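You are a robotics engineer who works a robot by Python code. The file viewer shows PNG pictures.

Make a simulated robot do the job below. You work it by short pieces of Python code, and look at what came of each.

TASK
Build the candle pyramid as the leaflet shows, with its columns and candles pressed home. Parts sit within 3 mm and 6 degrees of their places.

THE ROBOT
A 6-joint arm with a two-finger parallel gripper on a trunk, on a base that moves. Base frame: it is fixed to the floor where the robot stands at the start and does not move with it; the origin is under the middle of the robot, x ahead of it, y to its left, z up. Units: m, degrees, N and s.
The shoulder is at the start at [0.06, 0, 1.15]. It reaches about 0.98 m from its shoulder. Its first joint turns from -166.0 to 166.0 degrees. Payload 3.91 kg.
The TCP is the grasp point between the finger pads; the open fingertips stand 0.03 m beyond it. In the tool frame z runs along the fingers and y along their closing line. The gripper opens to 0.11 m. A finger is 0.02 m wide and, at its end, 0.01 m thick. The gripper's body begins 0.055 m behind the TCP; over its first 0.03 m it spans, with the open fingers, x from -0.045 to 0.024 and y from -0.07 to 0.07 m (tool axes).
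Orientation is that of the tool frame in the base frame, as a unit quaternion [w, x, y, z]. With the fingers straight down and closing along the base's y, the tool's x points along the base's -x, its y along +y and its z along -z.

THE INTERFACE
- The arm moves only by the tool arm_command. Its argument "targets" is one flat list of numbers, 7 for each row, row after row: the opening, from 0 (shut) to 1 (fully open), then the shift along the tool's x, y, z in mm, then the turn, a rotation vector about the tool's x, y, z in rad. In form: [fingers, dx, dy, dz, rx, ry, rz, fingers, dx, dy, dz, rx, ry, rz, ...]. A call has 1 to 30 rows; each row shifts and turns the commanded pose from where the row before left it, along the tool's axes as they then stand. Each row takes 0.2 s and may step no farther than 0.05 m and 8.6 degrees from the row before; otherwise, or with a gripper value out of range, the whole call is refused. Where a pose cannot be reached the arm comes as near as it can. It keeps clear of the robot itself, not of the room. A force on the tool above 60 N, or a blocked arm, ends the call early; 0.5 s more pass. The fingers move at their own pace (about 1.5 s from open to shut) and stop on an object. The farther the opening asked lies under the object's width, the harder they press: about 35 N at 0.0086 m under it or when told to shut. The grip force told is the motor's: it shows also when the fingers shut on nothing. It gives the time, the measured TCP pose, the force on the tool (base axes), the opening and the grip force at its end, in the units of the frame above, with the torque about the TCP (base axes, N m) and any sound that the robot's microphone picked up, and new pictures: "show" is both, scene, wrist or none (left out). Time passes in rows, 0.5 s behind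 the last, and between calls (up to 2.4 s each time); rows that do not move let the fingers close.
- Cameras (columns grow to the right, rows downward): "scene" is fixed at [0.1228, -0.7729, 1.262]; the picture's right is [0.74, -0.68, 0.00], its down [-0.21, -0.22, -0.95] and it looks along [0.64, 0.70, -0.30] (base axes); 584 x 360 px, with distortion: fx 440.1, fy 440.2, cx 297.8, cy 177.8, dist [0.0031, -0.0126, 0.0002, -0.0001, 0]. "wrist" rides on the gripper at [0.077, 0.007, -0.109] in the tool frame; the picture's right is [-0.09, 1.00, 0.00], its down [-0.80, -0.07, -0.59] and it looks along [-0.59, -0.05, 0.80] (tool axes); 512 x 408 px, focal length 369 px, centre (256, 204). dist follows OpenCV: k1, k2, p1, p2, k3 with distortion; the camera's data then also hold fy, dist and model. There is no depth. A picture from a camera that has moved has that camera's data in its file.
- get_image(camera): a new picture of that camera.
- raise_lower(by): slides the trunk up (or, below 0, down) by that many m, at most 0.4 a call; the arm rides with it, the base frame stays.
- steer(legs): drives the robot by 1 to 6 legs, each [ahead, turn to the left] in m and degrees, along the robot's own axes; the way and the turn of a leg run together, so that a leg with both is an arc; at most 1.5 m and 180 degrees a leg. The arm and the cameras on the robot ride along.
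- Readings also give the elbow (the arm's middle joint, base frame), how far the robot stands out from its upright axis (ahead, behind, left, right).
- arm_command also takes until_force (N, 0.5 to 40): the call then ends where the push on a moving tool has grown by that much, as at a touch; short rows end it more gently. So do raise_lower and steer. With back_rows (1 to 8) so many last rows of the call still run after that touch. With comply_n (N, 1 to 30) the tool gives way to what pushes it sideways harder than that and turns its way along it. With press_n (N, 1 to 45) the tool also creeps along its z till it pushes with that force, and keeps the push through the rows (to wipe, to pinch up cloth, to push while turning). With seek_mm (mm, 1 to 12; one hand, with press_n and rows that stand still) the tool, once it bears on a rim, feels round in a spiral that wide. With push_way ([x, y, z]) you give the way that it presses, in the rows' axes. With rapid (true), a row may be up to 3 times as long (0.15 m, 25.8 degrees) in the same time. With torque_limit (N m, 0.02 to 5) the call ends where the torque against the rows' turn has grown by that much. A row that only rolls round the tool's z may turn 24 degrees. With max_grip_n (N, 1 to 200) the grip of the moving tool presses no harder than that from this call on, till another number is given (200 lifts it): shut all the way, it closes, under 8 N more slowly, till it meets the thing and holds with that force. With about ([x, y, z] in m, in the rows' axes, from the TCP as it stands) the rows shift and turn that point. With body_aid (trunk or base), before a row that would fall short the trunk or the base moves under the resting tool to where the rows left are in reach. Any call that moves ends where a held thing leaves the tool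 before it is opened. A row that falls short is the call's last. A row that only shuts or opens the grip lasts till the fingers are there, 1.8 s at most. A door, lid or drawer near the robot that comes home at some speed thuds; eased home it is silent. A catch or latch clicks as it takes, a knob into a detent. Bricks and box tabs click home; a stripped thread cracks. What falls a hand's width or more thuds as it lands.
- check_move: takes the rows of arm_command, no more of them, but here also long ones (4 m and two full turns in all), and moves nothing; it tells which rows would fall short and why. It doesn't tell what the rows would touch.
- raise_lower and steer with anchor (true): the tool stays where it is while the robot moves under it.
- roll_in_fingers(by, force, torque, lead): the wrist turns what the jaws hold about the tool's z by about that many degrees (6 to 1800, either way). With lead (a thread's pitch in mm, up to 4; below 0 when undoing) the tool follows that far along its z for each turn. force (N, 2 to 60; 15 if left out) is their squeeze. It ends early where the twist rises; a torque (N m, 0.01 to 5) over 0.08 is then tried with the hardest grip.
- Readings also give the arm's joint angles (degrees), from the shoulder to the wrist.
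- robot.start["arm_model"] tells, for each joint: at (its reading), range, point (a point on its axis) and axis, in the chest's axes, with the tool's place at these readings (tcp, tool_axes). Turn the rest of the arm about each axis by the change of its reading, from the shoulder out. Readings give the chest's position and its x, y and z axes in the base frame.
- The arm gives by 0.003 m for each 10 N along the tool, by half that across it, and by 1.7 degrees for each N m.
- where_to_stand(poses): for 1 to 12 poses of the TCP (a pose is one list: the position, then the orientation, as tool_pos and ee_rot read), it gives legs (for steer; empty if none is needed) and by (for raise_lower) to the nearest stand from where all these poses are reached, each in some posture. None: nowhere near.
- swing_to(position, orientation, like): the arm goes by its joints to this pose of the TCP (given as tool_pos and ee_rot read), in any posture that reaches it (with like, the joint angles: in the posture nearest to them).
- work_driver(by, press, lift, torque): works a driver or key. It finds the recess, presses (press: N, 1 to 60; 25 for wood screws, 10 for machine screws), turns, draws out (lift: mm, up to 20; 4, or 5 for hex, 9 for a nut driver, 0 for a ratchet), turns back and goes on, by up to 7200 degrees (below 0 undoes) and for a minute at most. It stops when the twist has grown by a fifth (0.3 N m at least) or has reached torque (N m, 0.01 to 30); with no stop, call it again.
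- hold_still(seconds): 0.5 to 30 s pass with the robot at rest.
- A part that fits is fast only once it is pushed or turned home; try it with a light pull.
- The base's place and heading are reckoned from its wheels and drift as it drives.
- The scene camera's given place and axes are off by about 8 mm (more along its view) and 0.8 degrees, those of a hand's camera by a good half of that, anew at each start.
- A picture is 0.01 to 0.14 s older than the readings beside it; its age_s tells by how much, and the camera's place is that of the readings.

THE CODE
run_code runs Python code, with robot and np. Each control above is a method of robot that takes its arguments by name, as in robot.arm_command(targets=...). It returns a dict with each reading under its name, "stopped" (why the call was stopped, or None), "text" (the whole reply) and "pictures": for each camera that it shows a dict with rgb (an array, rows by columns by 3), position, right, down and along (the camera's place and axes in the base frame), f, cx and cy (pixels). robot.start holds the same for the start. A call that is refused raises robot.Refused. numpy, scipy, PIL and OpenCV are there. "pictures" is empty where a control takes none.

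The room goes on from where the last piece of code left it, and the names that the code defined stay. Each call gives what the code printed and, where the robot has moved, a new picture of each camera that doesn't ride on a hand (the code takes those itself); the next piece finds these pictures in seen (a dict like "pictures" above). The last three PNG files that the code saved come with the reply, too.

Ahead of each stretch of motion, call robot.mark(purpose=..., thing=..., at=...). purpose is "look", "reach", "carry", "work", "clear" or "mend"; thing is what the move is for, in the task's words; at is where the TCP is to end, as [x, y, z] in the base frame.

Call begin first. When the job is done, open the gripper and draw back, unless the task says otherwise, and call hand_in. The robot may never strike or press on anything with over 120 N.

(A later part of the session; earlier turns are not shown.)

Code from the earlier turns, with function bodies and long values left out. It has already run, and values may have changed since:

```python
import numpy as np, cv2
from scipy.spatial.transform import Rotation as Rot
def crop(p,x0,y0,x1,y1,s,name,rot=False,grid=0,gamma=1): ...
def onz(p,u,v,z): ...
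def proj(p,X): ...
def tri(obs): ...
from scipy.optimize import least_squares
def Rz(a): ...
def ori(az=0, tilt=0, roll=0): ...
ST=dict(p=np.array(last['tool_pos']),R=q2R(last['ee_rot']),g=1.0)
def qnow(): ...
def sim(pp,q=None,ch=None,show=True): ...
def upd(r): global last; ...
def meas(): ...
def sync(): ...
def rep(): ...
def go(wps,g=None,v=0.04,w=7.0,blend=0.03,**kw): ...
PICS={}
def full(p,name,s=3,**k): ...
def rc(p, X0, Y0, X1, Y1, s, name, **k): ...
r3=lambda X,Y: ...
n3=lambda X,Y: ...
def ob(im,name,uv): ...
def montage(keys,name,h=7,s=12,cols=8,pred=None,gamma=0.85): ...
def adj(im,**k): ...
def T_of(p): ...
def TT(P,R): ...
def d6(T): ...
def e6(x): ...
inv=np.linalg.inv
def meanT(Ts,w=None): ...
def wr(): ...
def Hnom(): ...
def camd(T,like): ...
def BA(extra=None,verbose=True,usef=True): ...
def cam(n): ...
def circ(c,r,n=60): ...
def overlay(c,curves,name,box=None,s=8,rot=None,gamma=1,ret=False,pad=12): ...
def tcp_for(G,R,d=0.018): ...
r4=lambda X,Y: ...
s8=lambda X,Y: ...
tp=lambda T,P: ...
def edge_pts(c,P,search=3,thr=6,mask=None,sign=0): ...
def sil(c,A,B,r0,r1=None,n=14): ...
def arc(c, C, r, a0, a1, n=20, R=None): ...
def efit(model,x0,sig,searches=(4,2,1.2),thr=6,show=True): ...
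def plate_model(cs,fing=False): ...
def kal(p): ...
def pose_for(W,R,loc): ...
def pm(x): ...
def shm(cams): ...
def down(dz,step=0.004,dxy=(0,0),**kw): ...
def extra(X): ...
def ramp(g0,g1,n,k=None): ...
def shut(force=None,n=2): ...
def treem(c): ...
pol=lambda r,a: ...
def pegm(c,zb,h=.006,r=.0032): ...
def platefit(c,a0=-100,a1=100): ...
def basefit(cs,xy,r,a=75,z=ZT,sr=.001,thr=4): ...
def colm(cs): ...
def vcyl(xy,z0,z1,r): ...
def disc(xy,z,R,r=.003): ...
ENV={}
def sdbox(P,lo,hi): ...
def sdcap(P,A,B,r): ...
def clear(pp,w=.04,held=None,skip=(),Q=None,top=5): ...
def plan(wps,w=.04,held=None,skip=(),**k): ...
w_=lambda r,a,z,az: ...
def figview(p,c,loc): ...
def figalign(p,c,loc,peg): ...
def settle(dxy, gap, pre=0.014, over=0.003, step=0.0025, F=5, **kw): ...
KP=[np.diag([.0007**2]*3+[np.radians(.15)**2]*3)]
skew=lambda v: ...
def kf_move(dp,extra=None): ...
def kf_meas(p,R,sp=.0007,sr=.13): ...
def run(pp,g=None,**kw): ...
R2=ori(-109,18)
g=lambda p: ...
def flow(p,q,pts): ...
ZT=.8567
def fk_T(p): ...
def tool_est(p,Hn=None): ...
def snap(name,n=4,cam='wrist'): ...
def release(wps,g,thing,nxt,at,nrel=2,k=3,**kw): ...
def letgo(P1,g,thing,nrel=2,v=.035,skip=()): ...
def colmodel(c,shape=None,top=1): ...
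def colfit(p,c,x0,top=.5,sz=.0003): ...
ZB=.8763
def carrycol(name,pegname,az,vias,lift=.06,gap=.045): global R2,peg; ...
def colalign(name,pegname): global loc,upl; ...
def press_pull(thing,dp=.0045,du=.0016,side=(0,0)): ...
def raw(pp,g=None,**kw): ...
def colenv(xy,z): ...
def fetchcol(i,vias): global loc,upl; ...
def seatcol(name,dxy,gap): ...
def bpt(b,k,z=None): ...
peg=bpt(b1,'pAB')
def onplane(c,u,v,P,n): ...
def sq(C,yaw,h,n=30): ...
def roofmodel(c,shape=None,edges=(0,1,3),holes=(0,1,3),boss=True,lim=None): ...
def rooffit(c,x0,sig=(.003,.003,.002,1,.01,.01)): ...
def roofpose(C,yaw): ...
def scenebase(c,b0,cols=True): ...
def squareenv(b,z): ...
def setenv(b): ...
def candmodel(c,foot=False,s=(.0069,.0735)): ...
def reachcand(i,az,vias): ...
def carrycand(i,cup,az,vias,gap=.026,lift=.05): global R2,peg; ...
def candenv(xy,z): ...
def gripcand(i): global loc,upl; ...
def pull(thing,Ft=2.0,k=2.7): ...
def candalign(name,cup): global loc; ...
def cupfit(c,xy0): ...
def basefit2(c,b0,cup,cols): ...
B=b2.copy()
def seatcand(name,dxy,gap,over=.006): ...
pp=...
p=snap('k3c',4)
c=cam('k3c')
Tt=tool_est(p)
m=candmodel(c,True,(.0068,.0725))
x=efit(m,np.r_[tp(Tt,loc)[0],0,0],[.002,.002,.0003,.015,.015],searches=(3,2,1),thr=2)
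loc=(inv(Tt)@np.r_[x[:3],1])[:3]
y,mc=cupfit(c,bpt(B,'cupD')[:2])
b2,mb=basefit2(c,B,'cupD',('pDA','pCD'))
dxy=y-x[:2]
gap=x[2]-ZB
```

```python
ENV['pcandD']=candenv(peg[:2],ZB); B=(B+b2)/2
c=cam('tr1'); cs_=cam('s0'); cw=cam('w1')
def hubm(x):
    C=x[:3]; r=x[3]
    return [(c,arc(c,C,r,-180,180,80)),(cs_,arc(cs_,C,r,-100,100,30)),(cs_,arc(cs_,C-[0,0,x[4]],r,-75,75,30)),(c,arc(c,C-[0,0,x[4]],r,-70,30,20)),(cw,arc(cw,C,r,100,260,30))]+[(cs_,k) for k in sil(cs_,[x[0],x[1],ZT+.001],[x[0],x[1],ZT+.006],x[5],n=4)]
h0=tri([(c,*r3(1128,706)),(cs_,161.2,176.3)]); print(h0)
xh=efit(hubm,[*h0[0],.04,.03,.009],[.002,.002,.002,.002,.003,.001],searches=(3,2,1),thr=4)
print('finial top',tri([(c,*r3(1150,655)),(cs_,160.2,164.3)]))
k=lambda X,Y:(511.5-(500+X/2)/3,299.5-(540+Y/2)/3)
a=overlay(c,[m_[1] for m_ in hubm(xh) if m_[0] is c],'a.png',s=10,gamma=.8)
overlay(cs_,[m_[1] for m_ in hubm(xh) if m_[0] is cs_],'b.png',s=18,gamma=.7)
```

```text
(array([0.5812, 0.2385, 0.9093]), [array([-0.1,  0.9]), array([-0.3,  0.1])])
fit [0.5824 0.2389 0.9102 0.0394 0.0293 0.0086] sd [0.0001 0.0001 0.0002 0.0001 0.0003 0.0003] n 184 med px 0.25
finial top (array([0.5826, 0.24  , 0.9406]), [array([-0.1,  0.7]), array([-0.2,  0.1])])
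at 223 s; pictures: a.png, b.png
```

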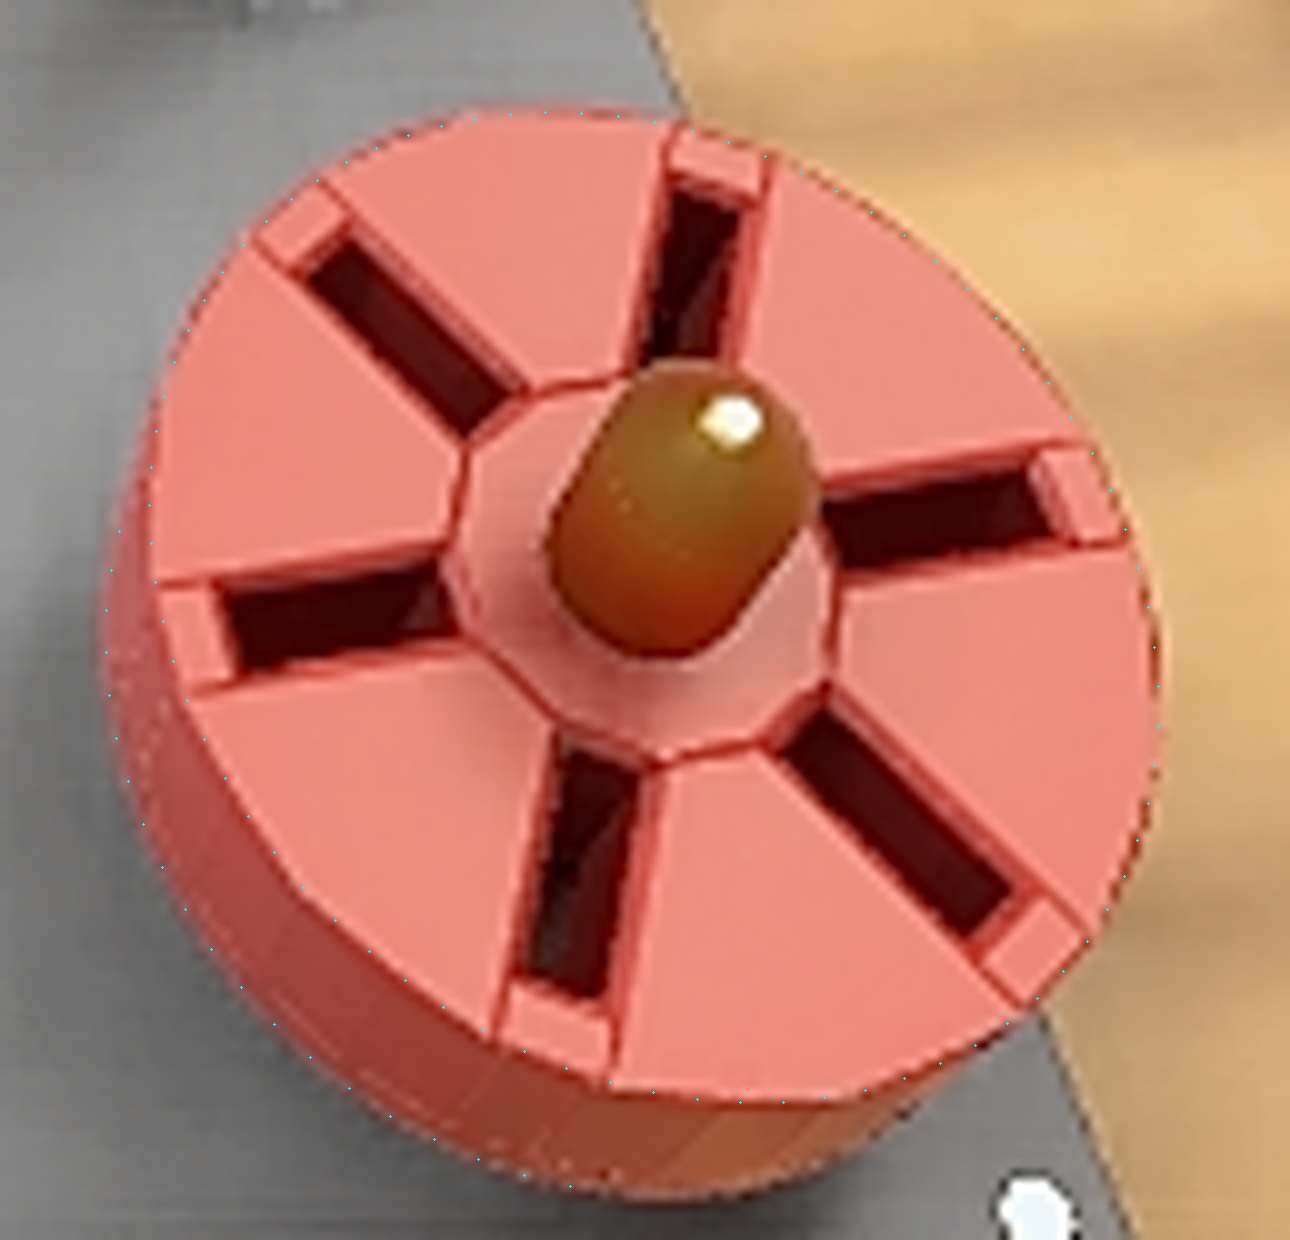

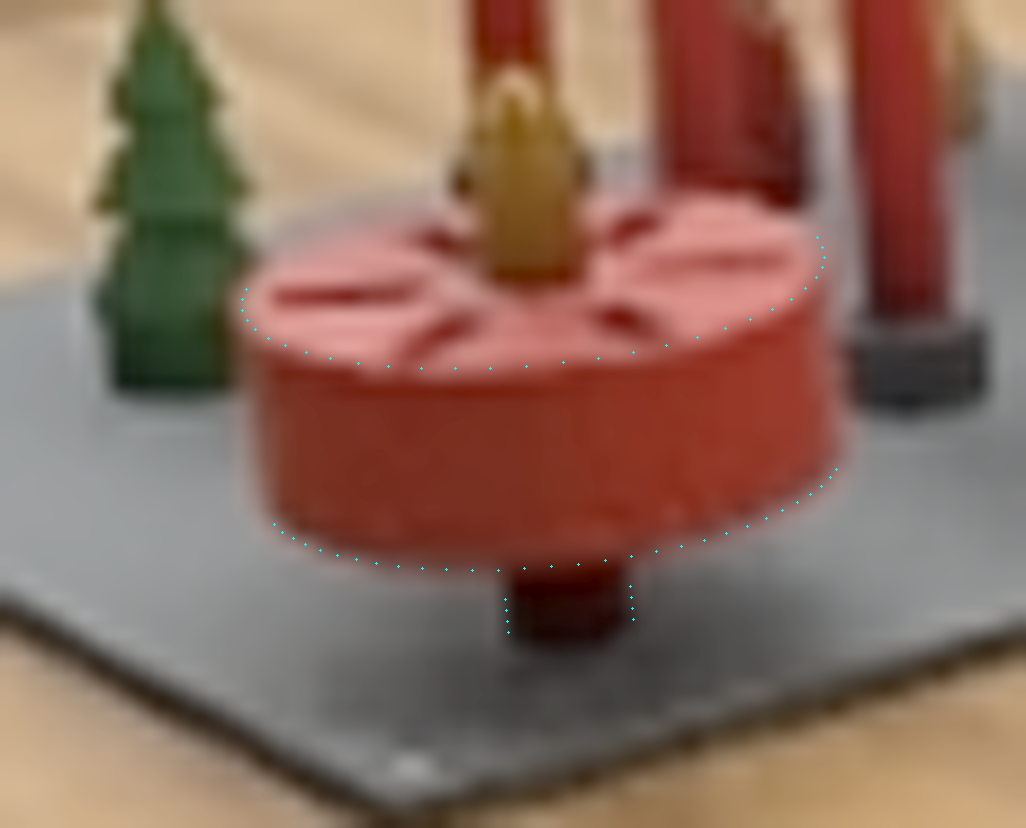

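```python
ang=[]
for a in [(1147,583),(1249,679),(1231,803),(1101,824),(1001,717),(1031,604)]:
    q=onz(cam('tr1'),*r3(*a),xh[2]); v=q[:2]-xh[:2]; ang.append(np.degrees(np.arctan2(v[1],v[0]))); print(np.linalg.norm(v),ang[-1])
hy=np.degrees(np.angle(np.mean(np.exp(1j*np.radians(ang)*6))))/6; print(hy)
ENV['hub']=np.vstack([disc(xh[:2],.910,.04),disc(xh[:2],.888,.04),vcyl(xh[:2],.9,.94,.008)])
KP[0]=KP[0]+np.diag([.003**2]*3+[0]*3)
letgo(ST['p']+[.001,-.005,.052],.26,'candle')
azh=hy+90-60 if hy>-10 else hy+90; Rh=ori(azh,0); Pg=np.r_[xh[:2],.884+.03]
pp=plan([([.69,-.115,1.075],ori(92,0)),([.60,-.02,1.085],ori(72,0)),([.575,.13,1.03],ori(azh+8,0)),(Pg+[0,-.005,.06],Rh),(Pg,Rh)],w=.1,blend=.03); print(azh)
```

```text
0.035152929691383304 -26.63917457839488
0.034440901883996046 -87.27413600844484
0.03377053603132589 -147.42902422907716
0.033978817588642685 152.34530829372693
0.034589024551120895 92.87844472079348
0.03417291698787652 33.46579439407392
-27.108826324488035
t 225.0 pos [ 0.7125 -0.108   1.0134] err mm [-1.6 -1.  -2.9] rot [ 0.19  0.03 -0.16] F [0.4, -0.4, 0.6] T [0.01, 0.04, 0.01] w 0.0279 0.0 q [  13.3   27.3  114.7    0.3   37.9 -113.1] stop None
   joints allow a turn about the tool's z of: [280.0, -60.0]
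n 16 maxerr 0.0000 max step [6. 5. 5. 0. 4. 9.] 
 min [ -36.    7.  115.   -0.   18. -113.] max [ 14.  34. 136.   0.  44. -27.] end [-36.  34. 127.  -0.  18. -27.] min|q5| 18
clearance mm: [('tip', 'roof', np.float64(5.0), 9), ('tip', 'hub', np.float64(6.9), 14), ('tip', 'pcolAB', np.float64(6.9), 8), ('finger', 'hub', np.float64(7.4), 15), ('finger', 'roof', np.float64(19.7), 9)]
62.891173675511965
at 225 s; pictures: scene
```

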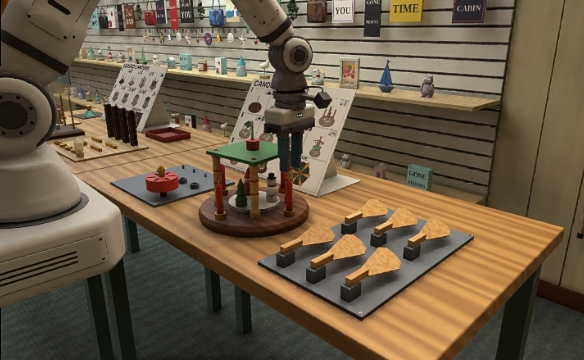

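```python
pp=plan([([.69,-.115,1.08],ori(92,0)),([.60,-.02,1.095],ori(78,0)),([.575,.15,1.07],ori(azh+4,0)),(Pg+[0,-.004,.07],Rh),(Pg,Rh)],w=.104,blend=.03)
robot.mark(purpose='reach',thing='hub',at=Pg.tolist())
run(pp,ramp(.26,.95,len(pp),9))
p=snap('h0',4); c=cam('h0')
SL=[.0150,.0345,.0032]
def slotpts(C,R,k,s,n=10):
    Q=R@Rz(60*k); e=lambda a,b:C+np.linspace(a,b,n)@Q.T
    return [e([s[0]+.002,s[2],0],[s[1]-.002,s[2],0]),e([s[0]+.002,-s[2],0],[s[1]-.002,-s[2],0]),e([s[1],-s[2]*.6,0],[s[1],s[2]*.6,0])[::2],e([s[0],-s[2]*.6,0],[s[0],s[2]*.6,0])[::2]]
overlay(c,[circ(xh[:3],.04,120)]+sum([slotpts(xh[:3],Rz(hy),k,SL) for k in range(6)],[]),'a.png',box=(100,50,400,280),s=5,gamma=.8)
```

```text
n 17 maxerr 0.0000 max step [6. 5. 5. 0. 5. 9.] 
 min [ -36.    5.  115.   -0.   18. -113.] max [ 14.  34. 134.   0.  45. -27.] end [-36.  34. 127.  -0.  18. -27.] min|q5| 18
clearance mm: [('tip', 'hub', np.float64(9.1), 15), ('finger', 'hub', np.float64(9.5), 16), ('finger', 'shaft', np.float64(23.9), 6), ('tip', 'roof', np.float64(24.3), 1), ('finger', 'roof', np.float64(26.7), 0)]
t 228.7 pos [0.5821 0.2387 0.9121] err mm [-0.3 -0.2 -1.9] rot [-0.18  0.29  0.45] F [0.2, -0.1, 0.8] T [0.0, -0.01, -0.03] w 0.1049 0.1 q [-35.6  34.5 127.2   0.2  18.5 -27.8] stop None
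   joints allow a turn about the tool's z of: [200.0, -140.0]
at 229 s; pictures: scene, a.png
```

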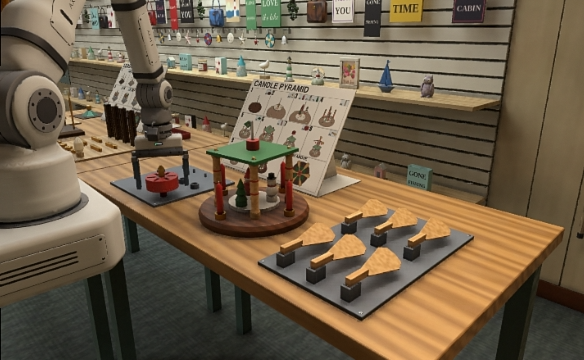

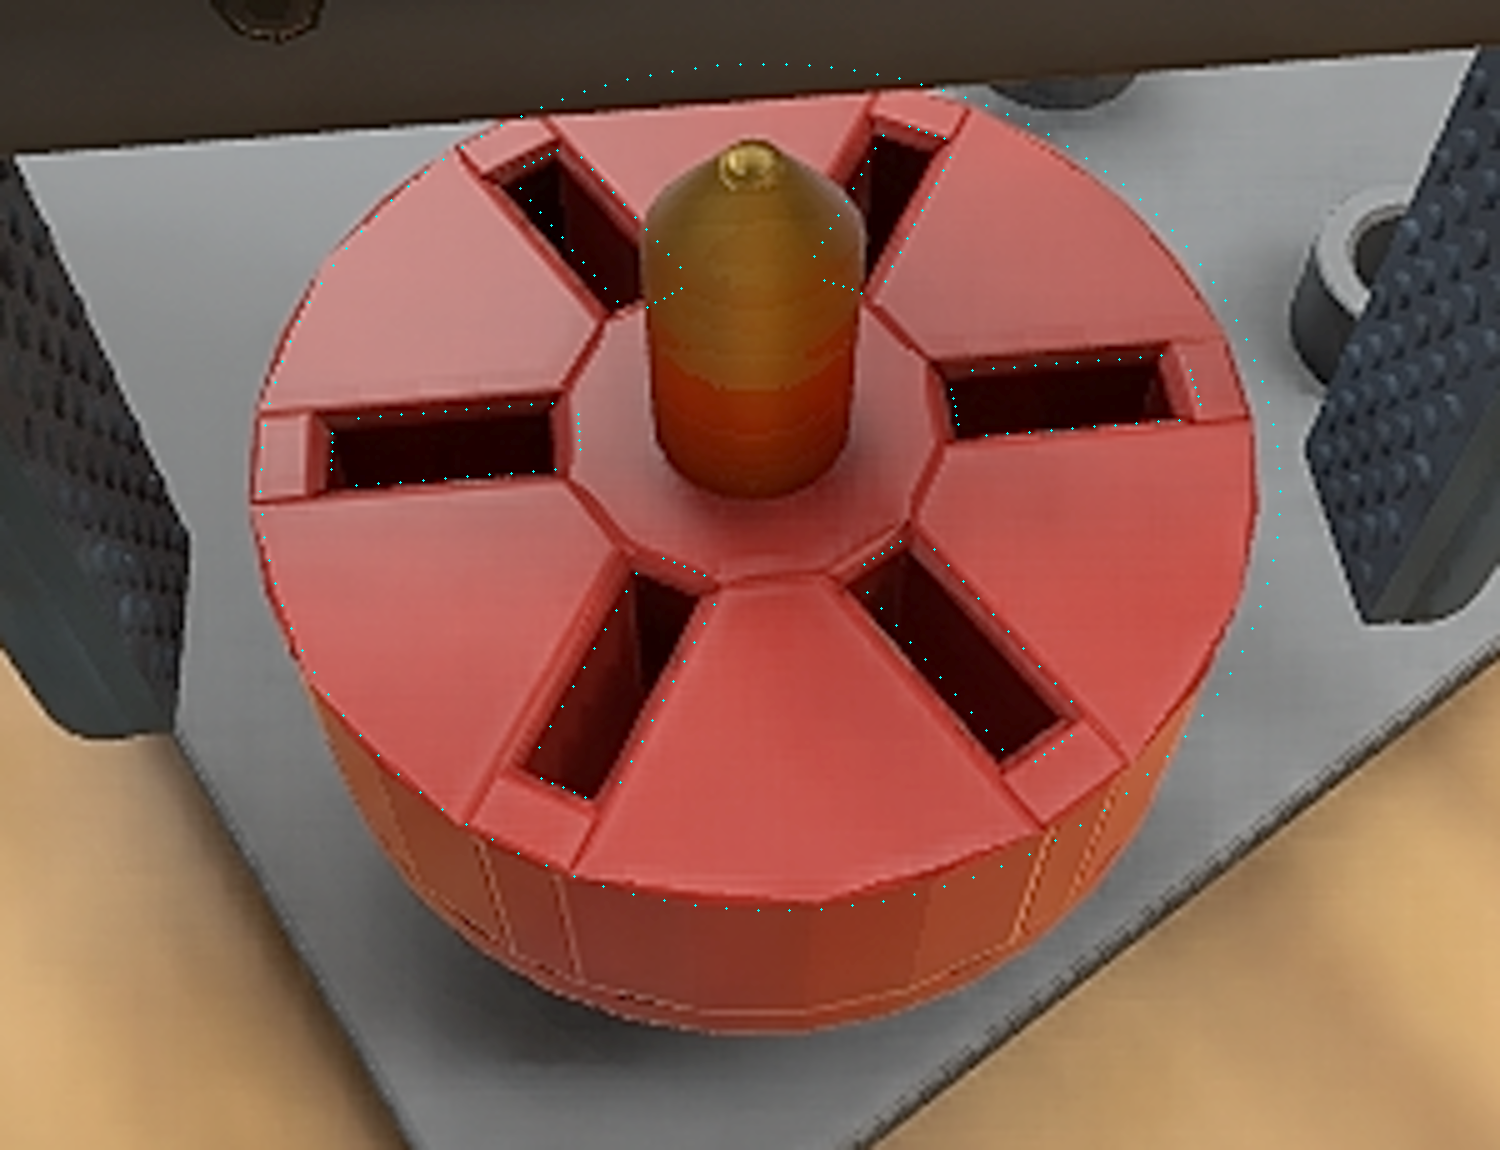

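```python
import inspect
print(list(PICS.keys())); print(list(ENV.keys())); print(xh,hy,SL,B)
full(PICS['h0'],'a.png')
```

```text
['w0', 'w1', 'leaf1', 'pl1', 's0', 'pl2', 's_pl2', 's0b', 'pl3', 's_pl3', 'pl4', 'sh1', 's_sh1', 's_sh2', 'sh2', 'sh3', 'sh4', 's_sh4', 'tr1', 'tree0', 'tree1', 'tree2', 'tree3', 'snow0', 'snow1', 'snow2', 'snow3', 'santa0', 'santa1', 'santa2', 'santa3', 'c0a', 'c0b', 'c0c', 'c0d', 'c1a', 'c1b', 'c1c', 'c1d', 'c2a', 'c2b', 'c2c', 'c2d', 'c3a', 'c3b', 'c3c', 's_c3', 'c3d', 'rf0', 's_rf0', 'rf1', 'rf2', 'rf3', 's_rf3', 'rf4', 's_rf4', 'k0a', 'k0b', 'k0c', 'k0d', 'k0e', 'k1a', 'k1b', 'k1c', 'k1d', 'k1e', 'k1f', 'k1g', 'k2a', 'k2b', 'k2c', 'k2d', 'k3a', 'k3b', 'k3c', 'k3d', 'h0']
['tree', 'hub', 'shaft', 'plate', 'cupA', 'cupB', 'cupC', 'cupD', 'leaflet', 'snow', 'santa', 'pcolCD', 'pcolBC', 'pcolDA', 'pcolAB', 'roof', 'pcandC', 'pcandB', 'pcandA', 'pcandD']
[0.5824 0.2389 0.9102 0.0394 0.0293 0.0086] -27.108826324488035 [0.015, 0.0345, 0.0032] [0.6948 0.0013 9.6245]
at 229 s; pictures: a.png
```

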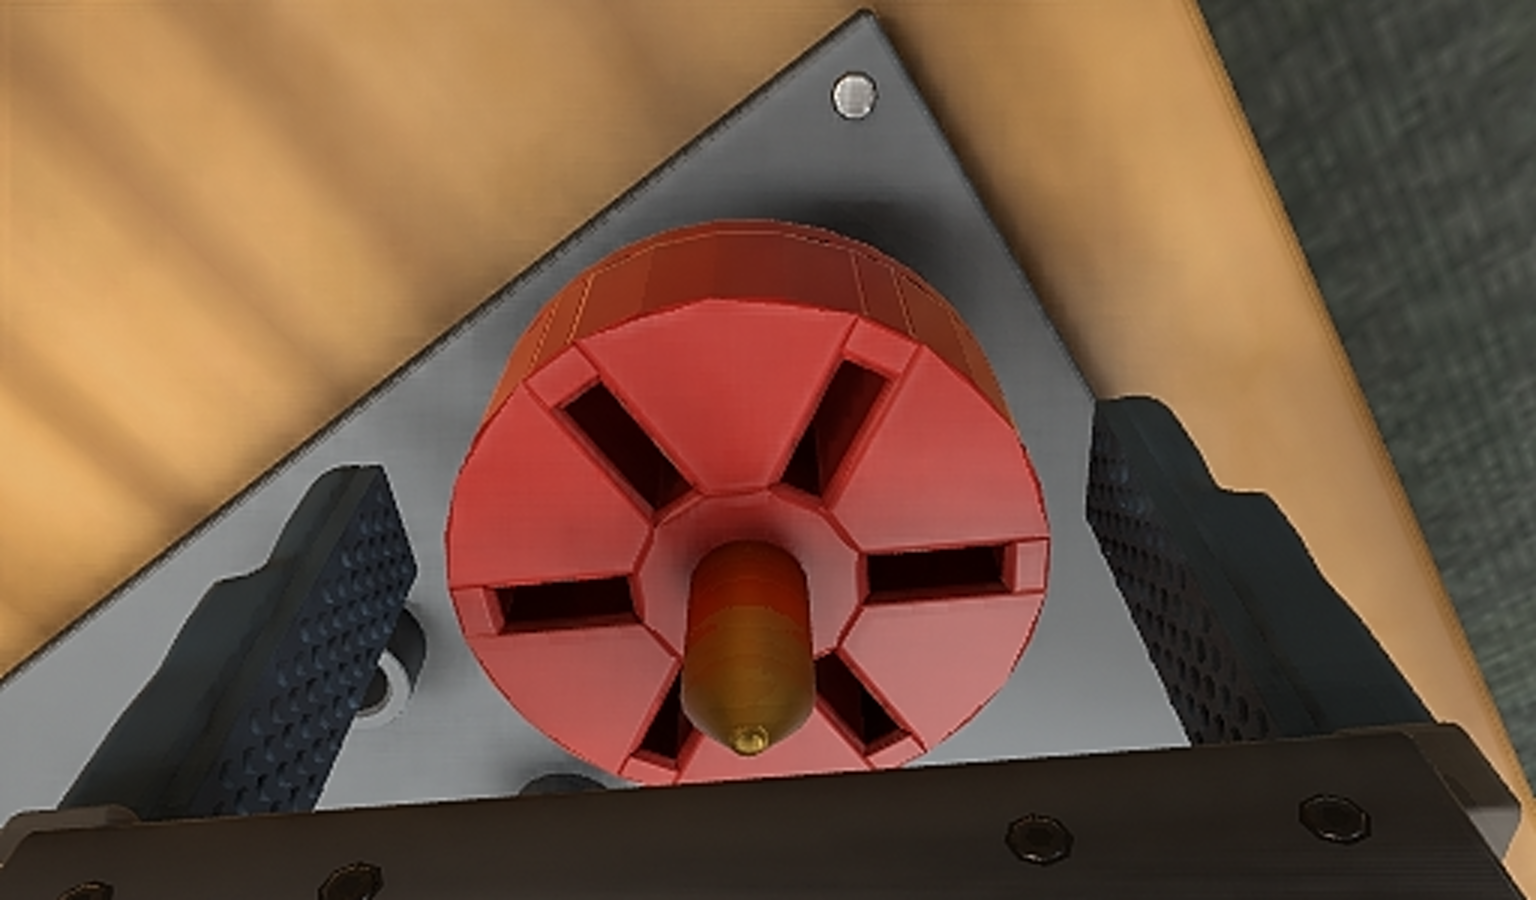

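```python
crop(PICS['leaf1'],0,0,512,408,3,'a.png')
full(PICS['pl1'],'b.png')
full(PICS['sh4'],'c.png')
```

```text
at 229 s; pictures: a.png, b.png, c.png
```

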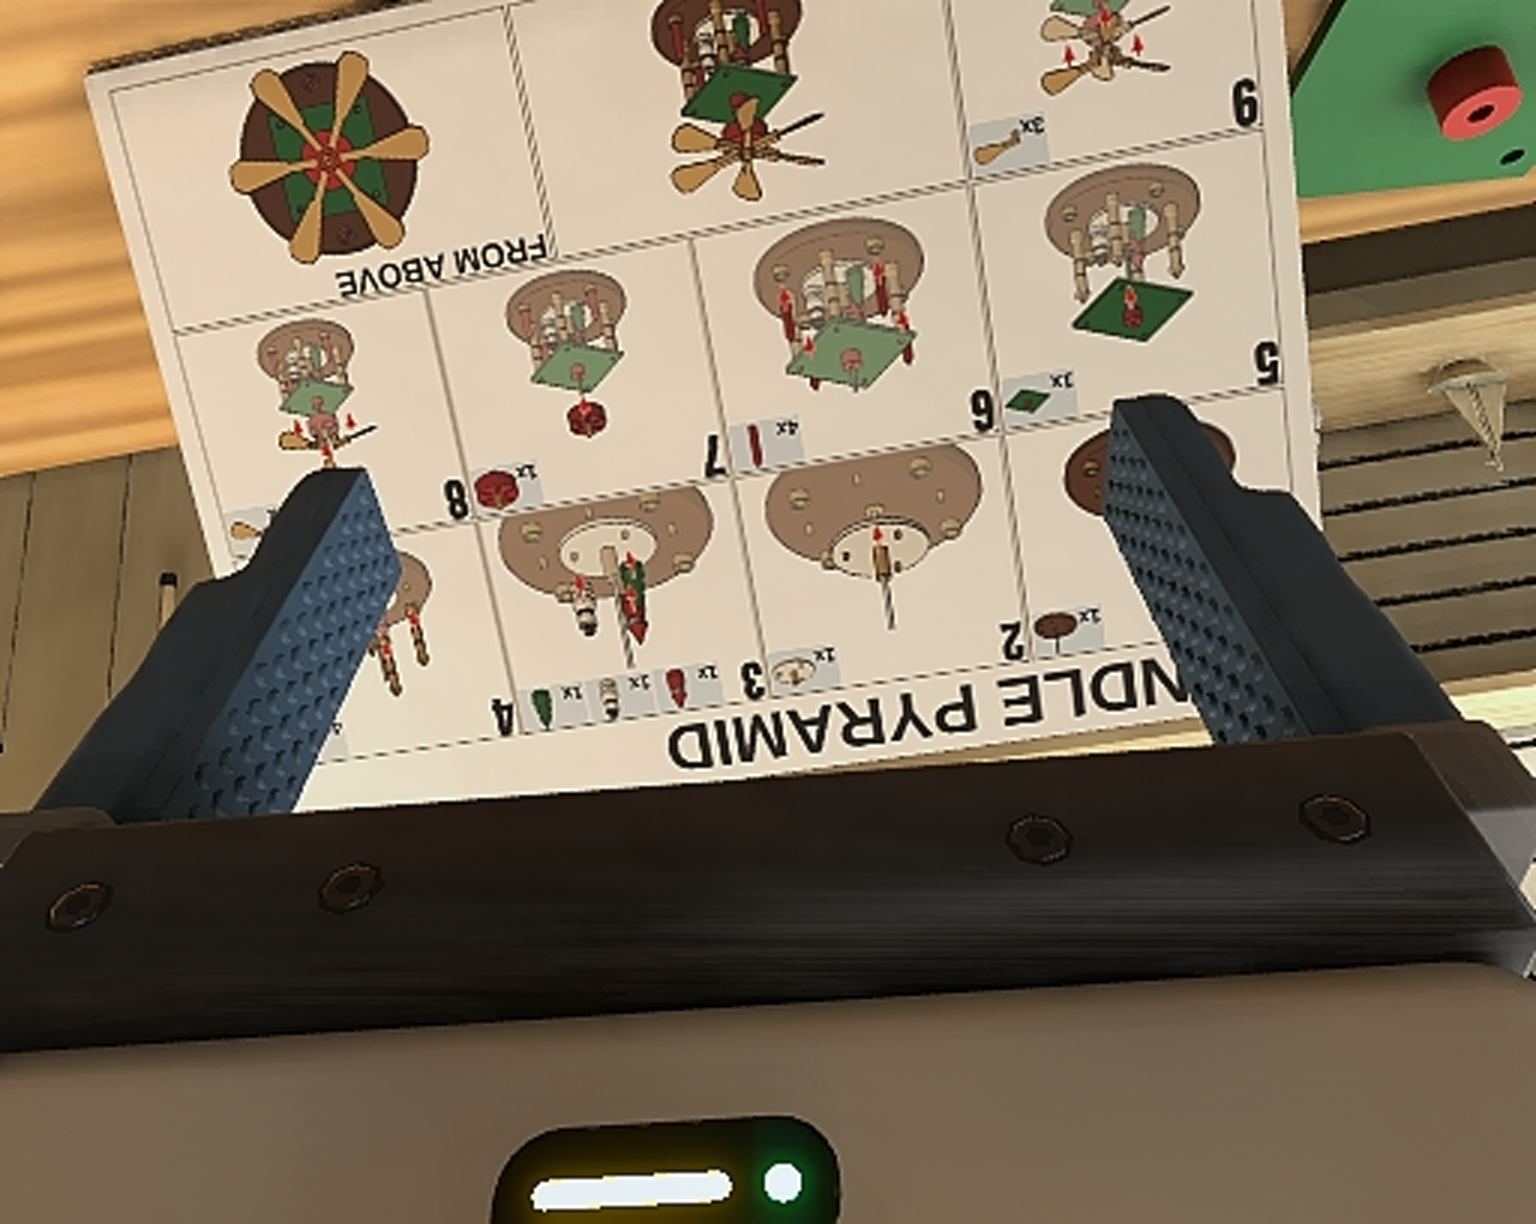

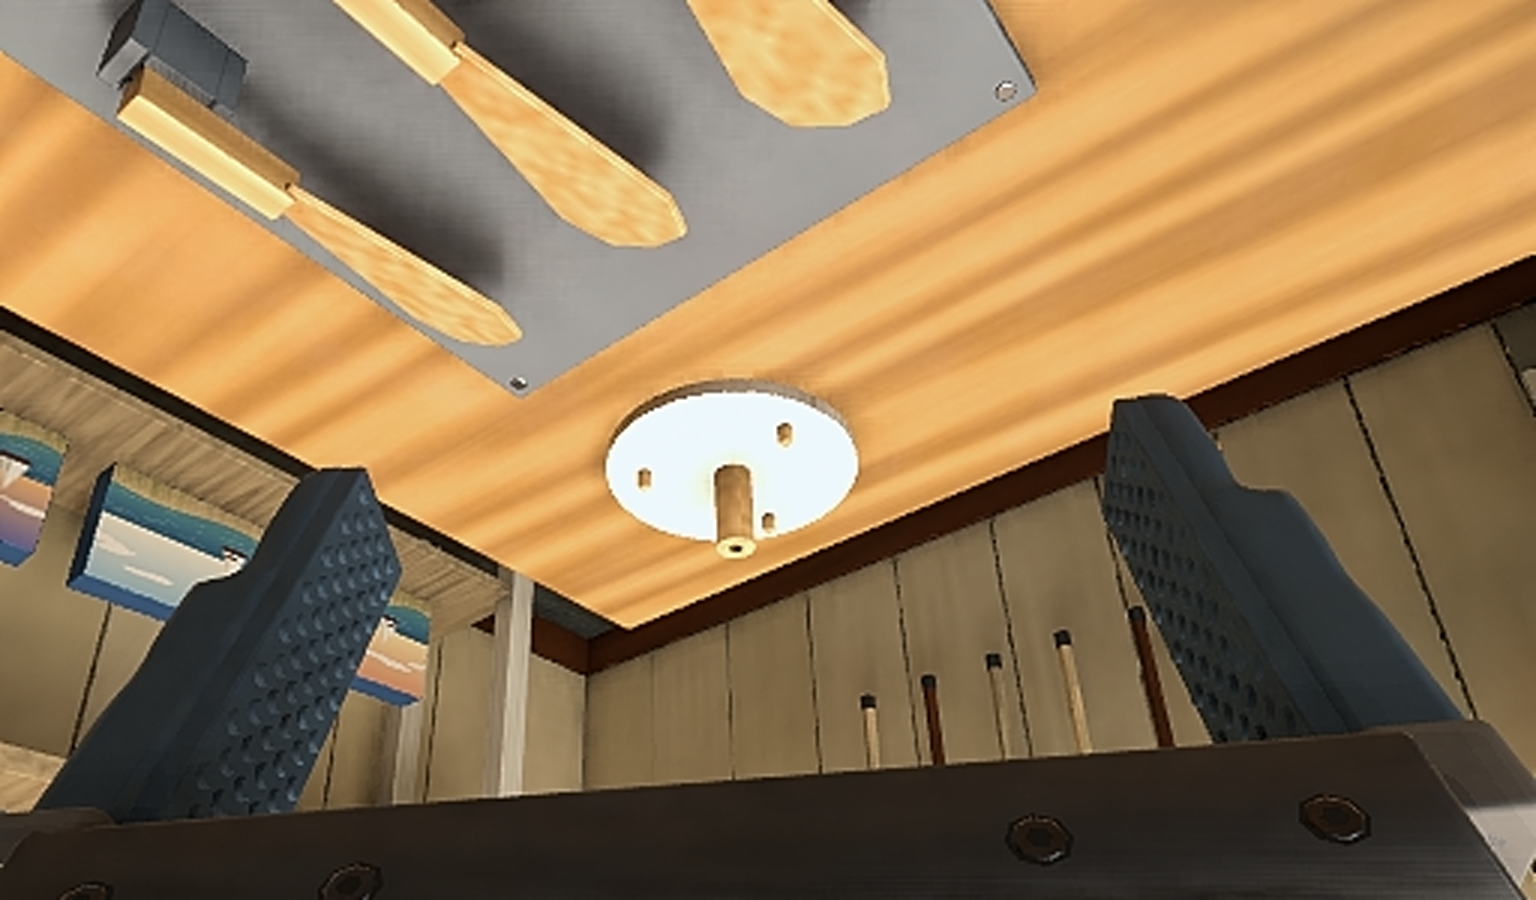

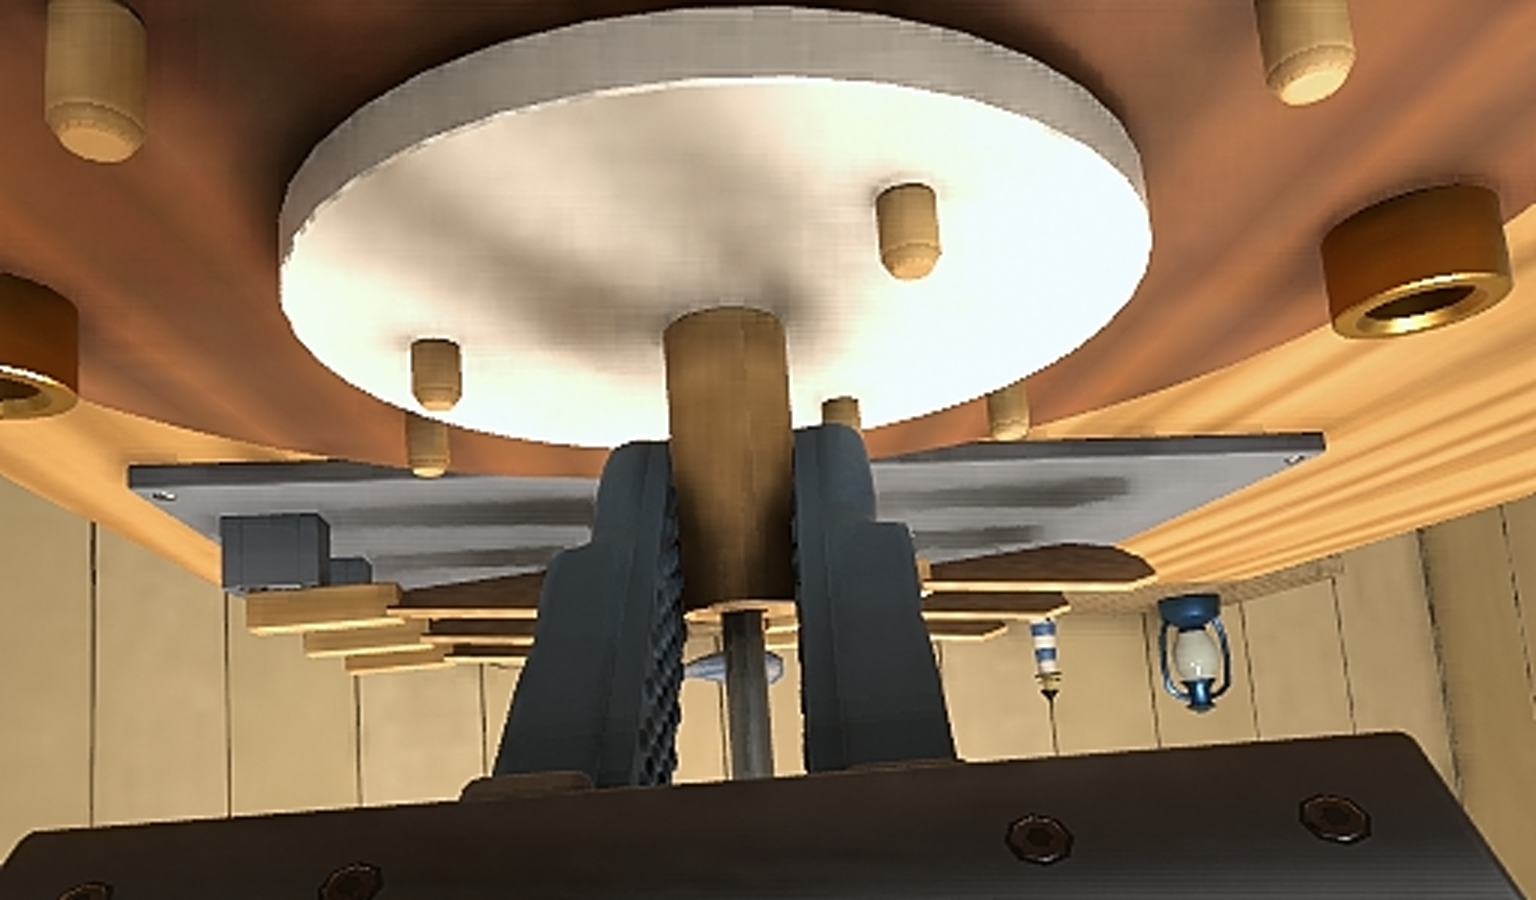

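```python
c=cam('h0'); 
def hubm(c):
    def m(x):
        C=np.array([x[0],x[1],x[3]]); R=Rz(x[2])
        o=[]
        for k in range(6):
            for s in slotpts(C,R,k,SL): o.append((c,s))
        return o
    return m
P=ST['p']+ST['R'][:,1]*0.0006; R=ST['R']
r=run([(P,R)]*3,[0.76,0,0])
p=snap('h1'); full(p,'a.png')
```

```text
t 230.1 pos [0.5833 0.2401 0.9146] err mm [1.2 0.9 1.4] rot [-0.03  0.26  0.03] F [-0.6, 0.4, 0.8] T [0.01, -0.02, -0.03] w 0.0794 35.0 q [-35.7  34.4 127.2   0.2  18.6 -27.4] stop None
   mean force: [0.14, -0.47, 0.73] | joints allow a turn about the tool's z of: [200.0, -140.0]
at 230 s; pictures: scene, a.png
```

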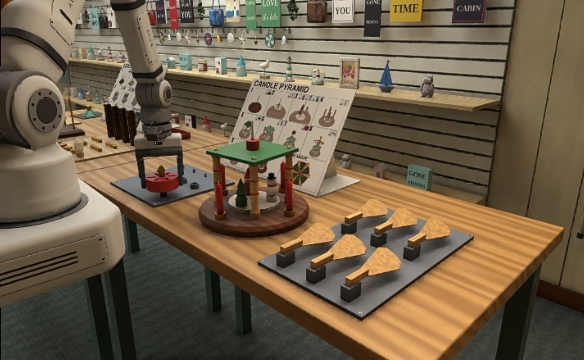

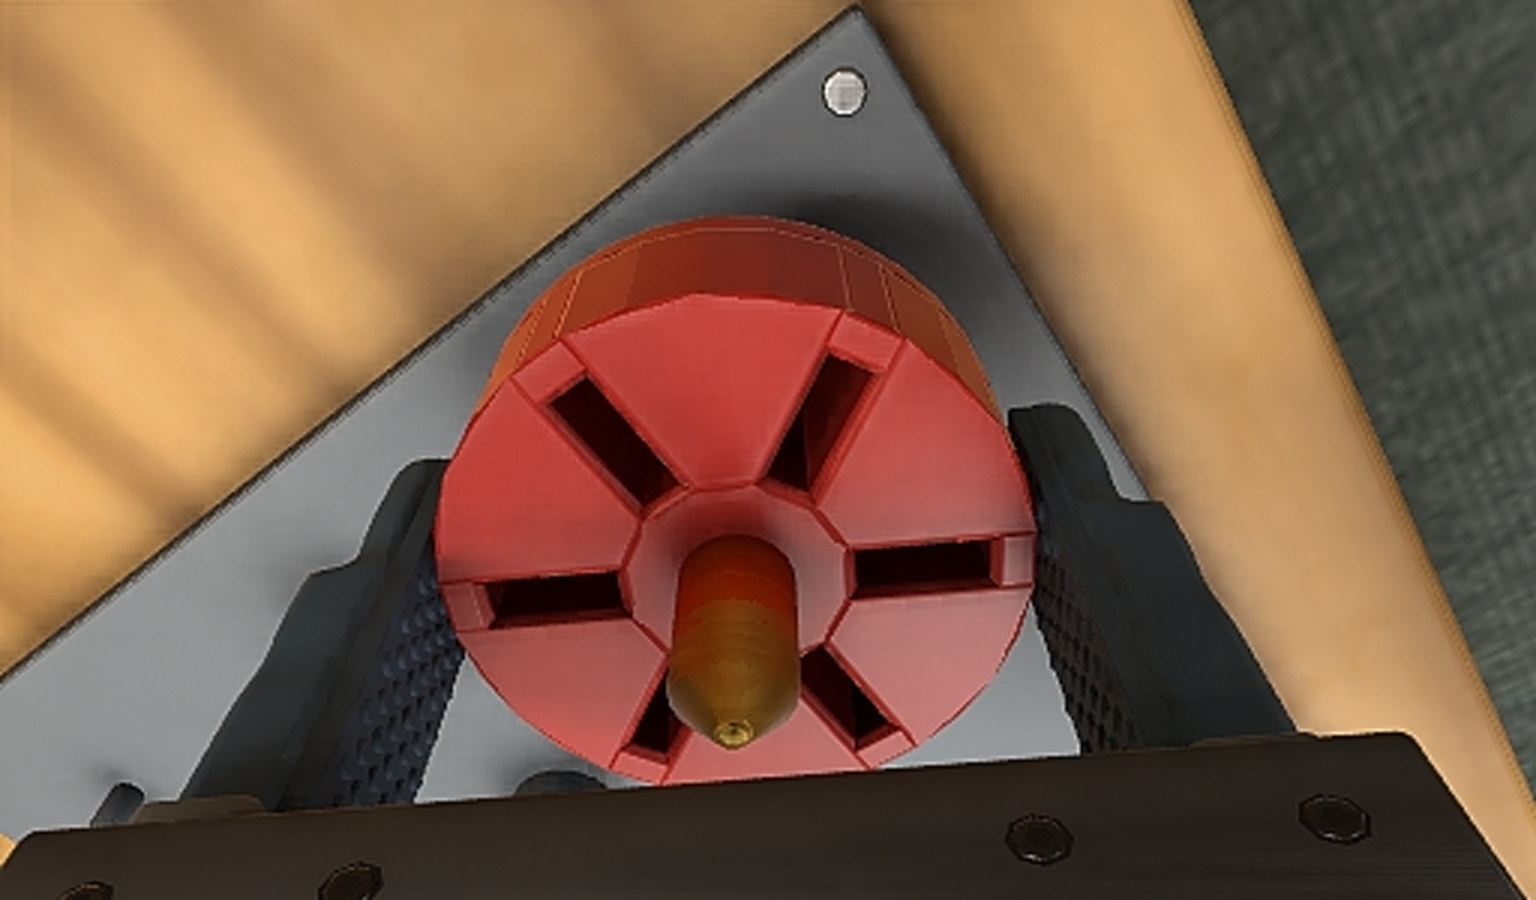

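```python
c=cam('h1'); T=tool_est(PICS['h1']); print(T, ST['p'])
def hubcurves(c,C,R,s=SL,ks=range(6)):
    o=[]
    for k in ks: o+=slotpts(C,R,k,s)
    return o
C=np.array([xh[0],xh[1],xh[2]])
overlay(c,hubcurves(c,C,Rz(hy))+[circ(C,.0394),circ(C-[0,0,.0293],.0394),C+[0,0,.0304]],'a.png',box=(130,60,360,270),s=6,rot=False,gamma=.7)
```

```text
[[-0.4538 -0.8911 -0.0048  0.5825]
 [-0.8911  0.4538 -0.0015  0.2398]
 [ 0.0035  0.0036 -1.      0.9146]
 [ 0.      0.      0.      1.    ]] [0.5823 0.2395 0.9139]
at 230 s; pictures: a.png
```

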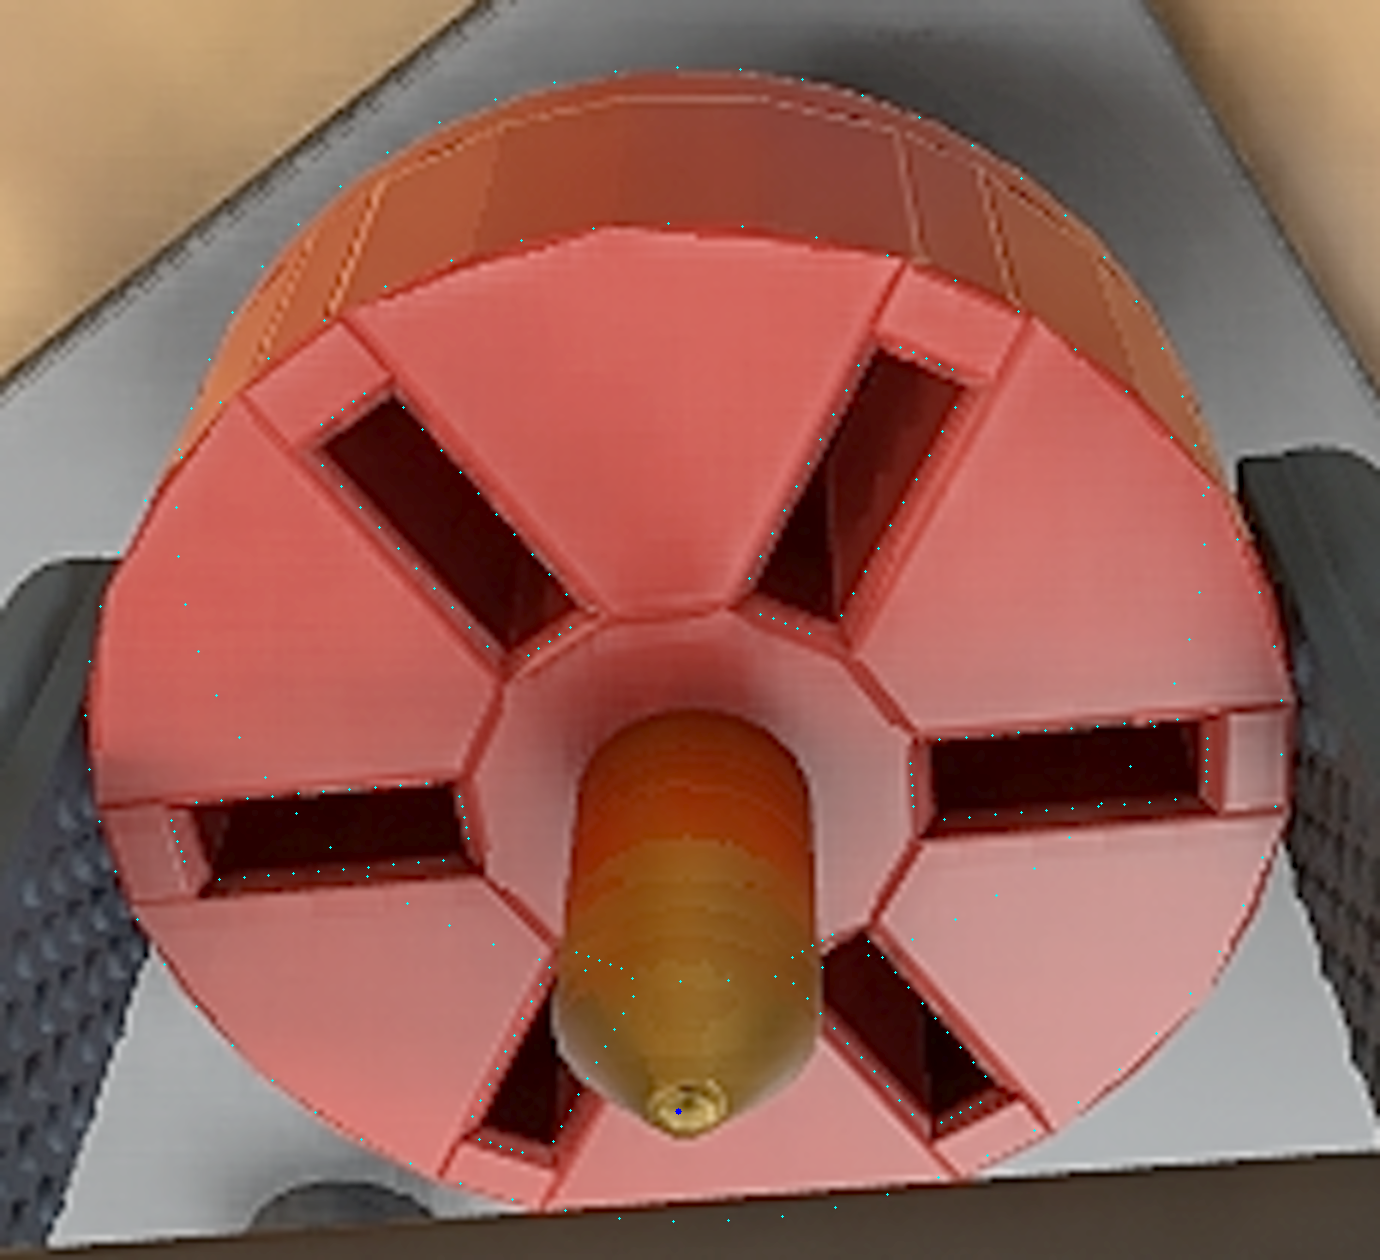

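```python
px=lambda X,Y:np.array([X/6+129.5,Y/6+59.5])
# slot index by azimuth
obs=[]
outer=[(1295,702),(1288,810),(905,260),(1032,318),(243,397),(347,317),(95,806),(132,903),(440,1175),(543,1208),(1052,1130),(960,1178)]
inner=[(920,738),(925,838),(848,658),(728,606),(610,618),(503,680),(465,780),(482,876),(873,920)]
def lab(P):
    W=onz(c,*px(*P),.9102)-C; a=np.degrees(np.arctan2(W[1],W[0]))-hy; k=int(np.round(a/60)); return k%6,np.sign(a-60*k),np.hypot(*W[:2])
Lo=[lab(P) for P in outer]; Li=[lab(P) for P in inner]; print(Lo,Li)
def res(x):
    Cc=np.array([x[0],x[1],.9102]); R=Rot.from_rotvec([x[6],x[7],0]).as_matrix()@Rz(x[2]); o=[]
    for P,(k,s,_) in zip(outer,Lo): o+=list(proj(c,Cc+R@Rz(60*k)@[x[3],s*x[5],0])-px(*P))
    for P,(k,s,_) in zip(inner,Li): o+=list(proj(c,Cc+R@Rz(60*k)@[x[4],s*x[5],0])-px(*P))
    return np.array(o)
s=least_squares(res,[C[0],C[1],hy,.039,.015,.004,0,0],x_scale=[.001,.001,1,.001,.001,.001,.01,.01]); print(s.x.round(5),np.degrees(s.x[6:]),np.abs(s.fun).mean())
HUBG=dict(ro=s.x[3],ri=s.x[4],hw=s.x[5])
Ch=np.array([s.x[0],s.x[1],.9102]); Rh=Rot.from_rotvec([s.x[6],s.x[7],0]).as_matrix()@Rz(s.x[2])
Tin=inv(T)@TT(Ch,Rh); print(Tin)
# chamfer's lower edge guess
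for P in [(880,345),(966,386),(395,397),(320,443),(1198,722),(1198,797),(933,742),(195,808),(452,785),(512,650),(572,608),(752,592),(836,620)]:
    for z in (.9102,.9088):
        W=onz(c,*px(*P),z)-Ch; a=np.degrees(np.arctan2(W[1],W[0]))-s.x[2]; k=np.round(a/60); print((Rz(-s.x[2]-60*k)@W*1000).round(1),end=' ')
    print()
```

```text
[(3, np.float64(1.0), np.float64(0.040266404922460176)), (3, np.float64(-1.0), np.float64(0.04033009278962419)), (4, np.float64(1.0), np.float64(0.0394327543060058)), (4, np.float64(-1.0), np.float64(0.039485988927637806)), (5, np.float64(1.0), np.float64(0.038704589622469095)), (5, np.float64(-1.0), np.float64(0.03887128440294262)), (0, np.float64(-1.0), np.float64(0.03943681938066065)), (0, np.float64(1.0), np.float64(0.03920615185331478)), (1, np.float64(-1.0), np.float64(0.039353582660917354)), (1, np.float64(1.0), np.float64(0.0396190611801146)), (2, np.float64(1.0), np.float64(0.04023829145868473)), (2, np.float64(-1.0), np.float64(0.04033843514413593))] [(3, np.float64(1.0), np.float64(0.016087640750686687)), (3, np.float64(-1.0), np.float64(0.016321677539792936)), (4, np.float64(-1.0), np.float64(0.01517604785588745)), (4, np.float64(1.0), np.float64(0.015093084156311233)), (5, np.float64(-1.0), np.float64(0.01474272726579194)), (5, np.float64(1.0), np.float64(0.01502001036345452)), (0, np.float64(-1.0), np.float64(0.014783700436579159)), (0, np.float64(1.0), np.float64(0.015399271394656553)), (2, np.float64(1.0), np.float64(0.016249869335562585))]
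[  0.5822   0.2396 -26.942    0.0395   0.015    0.0042  -0.0045   0.0056] [-0.2602  0.3196] 0.3015942229380002
[[-0.0008 -1.     -0.0031  0.0003]
 [-1.      0.0008  0.0007  0.0002]
 [-0.0007  0.0031 -1.      0.0044]
 [ 0.      0.      0.      1.    ]]
[34.4  3.3  0. ] [33.9  2.9 -1.4] 
[34.1 -2.5  0. ] [33.6 -2.9 -1.4] 
[34.  -3.1  0. ] [33.6 -2.6 -1.4] 
[34.4  2.4  0. ] [34.   3.  -1.4] 
[33.3  3.3  0. ] [33.6  2.4 -1.4] 
[33.5 -2.7  0. ] [33.7 -3.7 -1.4] 
[16.   3.6  0. ] [16.1  2.6 -1.4] 
[33.2 -3.4  0. ] [33.7 -2.5 -1.4] 
[15.9 -3.5  0. ] [16.2 -2.5 -1.4] 
[16.6  2.2  0. ] [16.1  2.8 -1.4] 
[16.8 -2.8  0. ] [16.2 -2.2 -1.4] 
[16.4  3.3  0. ] [15.7  3.  -1.4] 
[16.8 -2.3  0. ] [16.1 -2.7 -1.4]
at 230 s; pictures: none, as the robot has not moved
```

```python
HIN=Tin.copy()
heldhub=[([0,0,.018],[0,0,.020],.043),([0,0,.03],[0,0,.05],.009)]
Rg=ori(69.6); P0=ST['p'].copy()
Pg=np.array([B[0],B[1],1.073+.012+.0579])-Rg@[.0003,.0002,0]
wps=[(P0+[0,0,.06],ST['R']),(np.array([.60,.20,1.08]),ori(65)),(np.array([.655,.085,1.155]),ori(68.5)),(Pg,Rg)]
pp=plan(wps,w=.08,held=heldhub,skip=('hub',),v=.04,blend=.03)
print(np.array([a[0] for a in pp]).round(3))
```

```text
n 13 maxerr 0.0000 max step [5. 5. 2. 0. 5. 5.] 
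 min [-36.   8. 113.  -0.  19. -70.] max [  0.  34. 127.   0.  55. -27.] end [  0.  12. 113.  -0.  54. -70.] min|q5| 19
clearance mm: [('held0', 'shaft', np.float64(6.9), 12), ('held1', 'shaft', np.float64(10.9), 12), ('tip', 'shaft', np.float64(49.0), 10), ('finger', 'shaft', np.float64(65.6), 11), ('held0', 'roof', np.float64(73.2), 7)]
[[0.582 0.24  0.929]
 [0.583 0.239 0.959]
 [0.586 0.231 0.995]
 [0.592 0.219 1.029]
 [0.598 0.205 1.063]
 [0.608 0.184 1.09 ]
 [0.621 0.155 1.109]
 [0.635 0.126 1.128]
 [0.649 0.097 1.146]
 [0.665 0.065 1.152]
 [0.681 0.032 1.147]
 [0.691 0.01  1.144]
 [0.695 0.001 1.143]]
at 230 s; pictures: none, as the robot has not moved
```

```python
robot.mark(purpose='carry',thing='hub',at=[float(B[0]),float(B[1]),1.10])
r=run(pp,0)
p=snap('h2'); full(p,'a.png'); s=snap('s_h2',6,'scene'); crop(s,190,60,330,240,7,'b.png')
```

```text
t 233.2 pos [0.6932 0.0027 1.143 ] err mm [-1.9  1.2  0.1] rot [-0.07  0.09 -0.06] F [-0.2, 1.0, -0.9] T [-0.01, 0.0, 0.02] w 0.0794 34.4 q [ -0.1  12.  113.6  -0.1  54.4 -69.4] stop None
   joints allow a turn about the tool's z of: [240.0, -100.0]
at 233 s; pictures: scene, a.png, b.png
```

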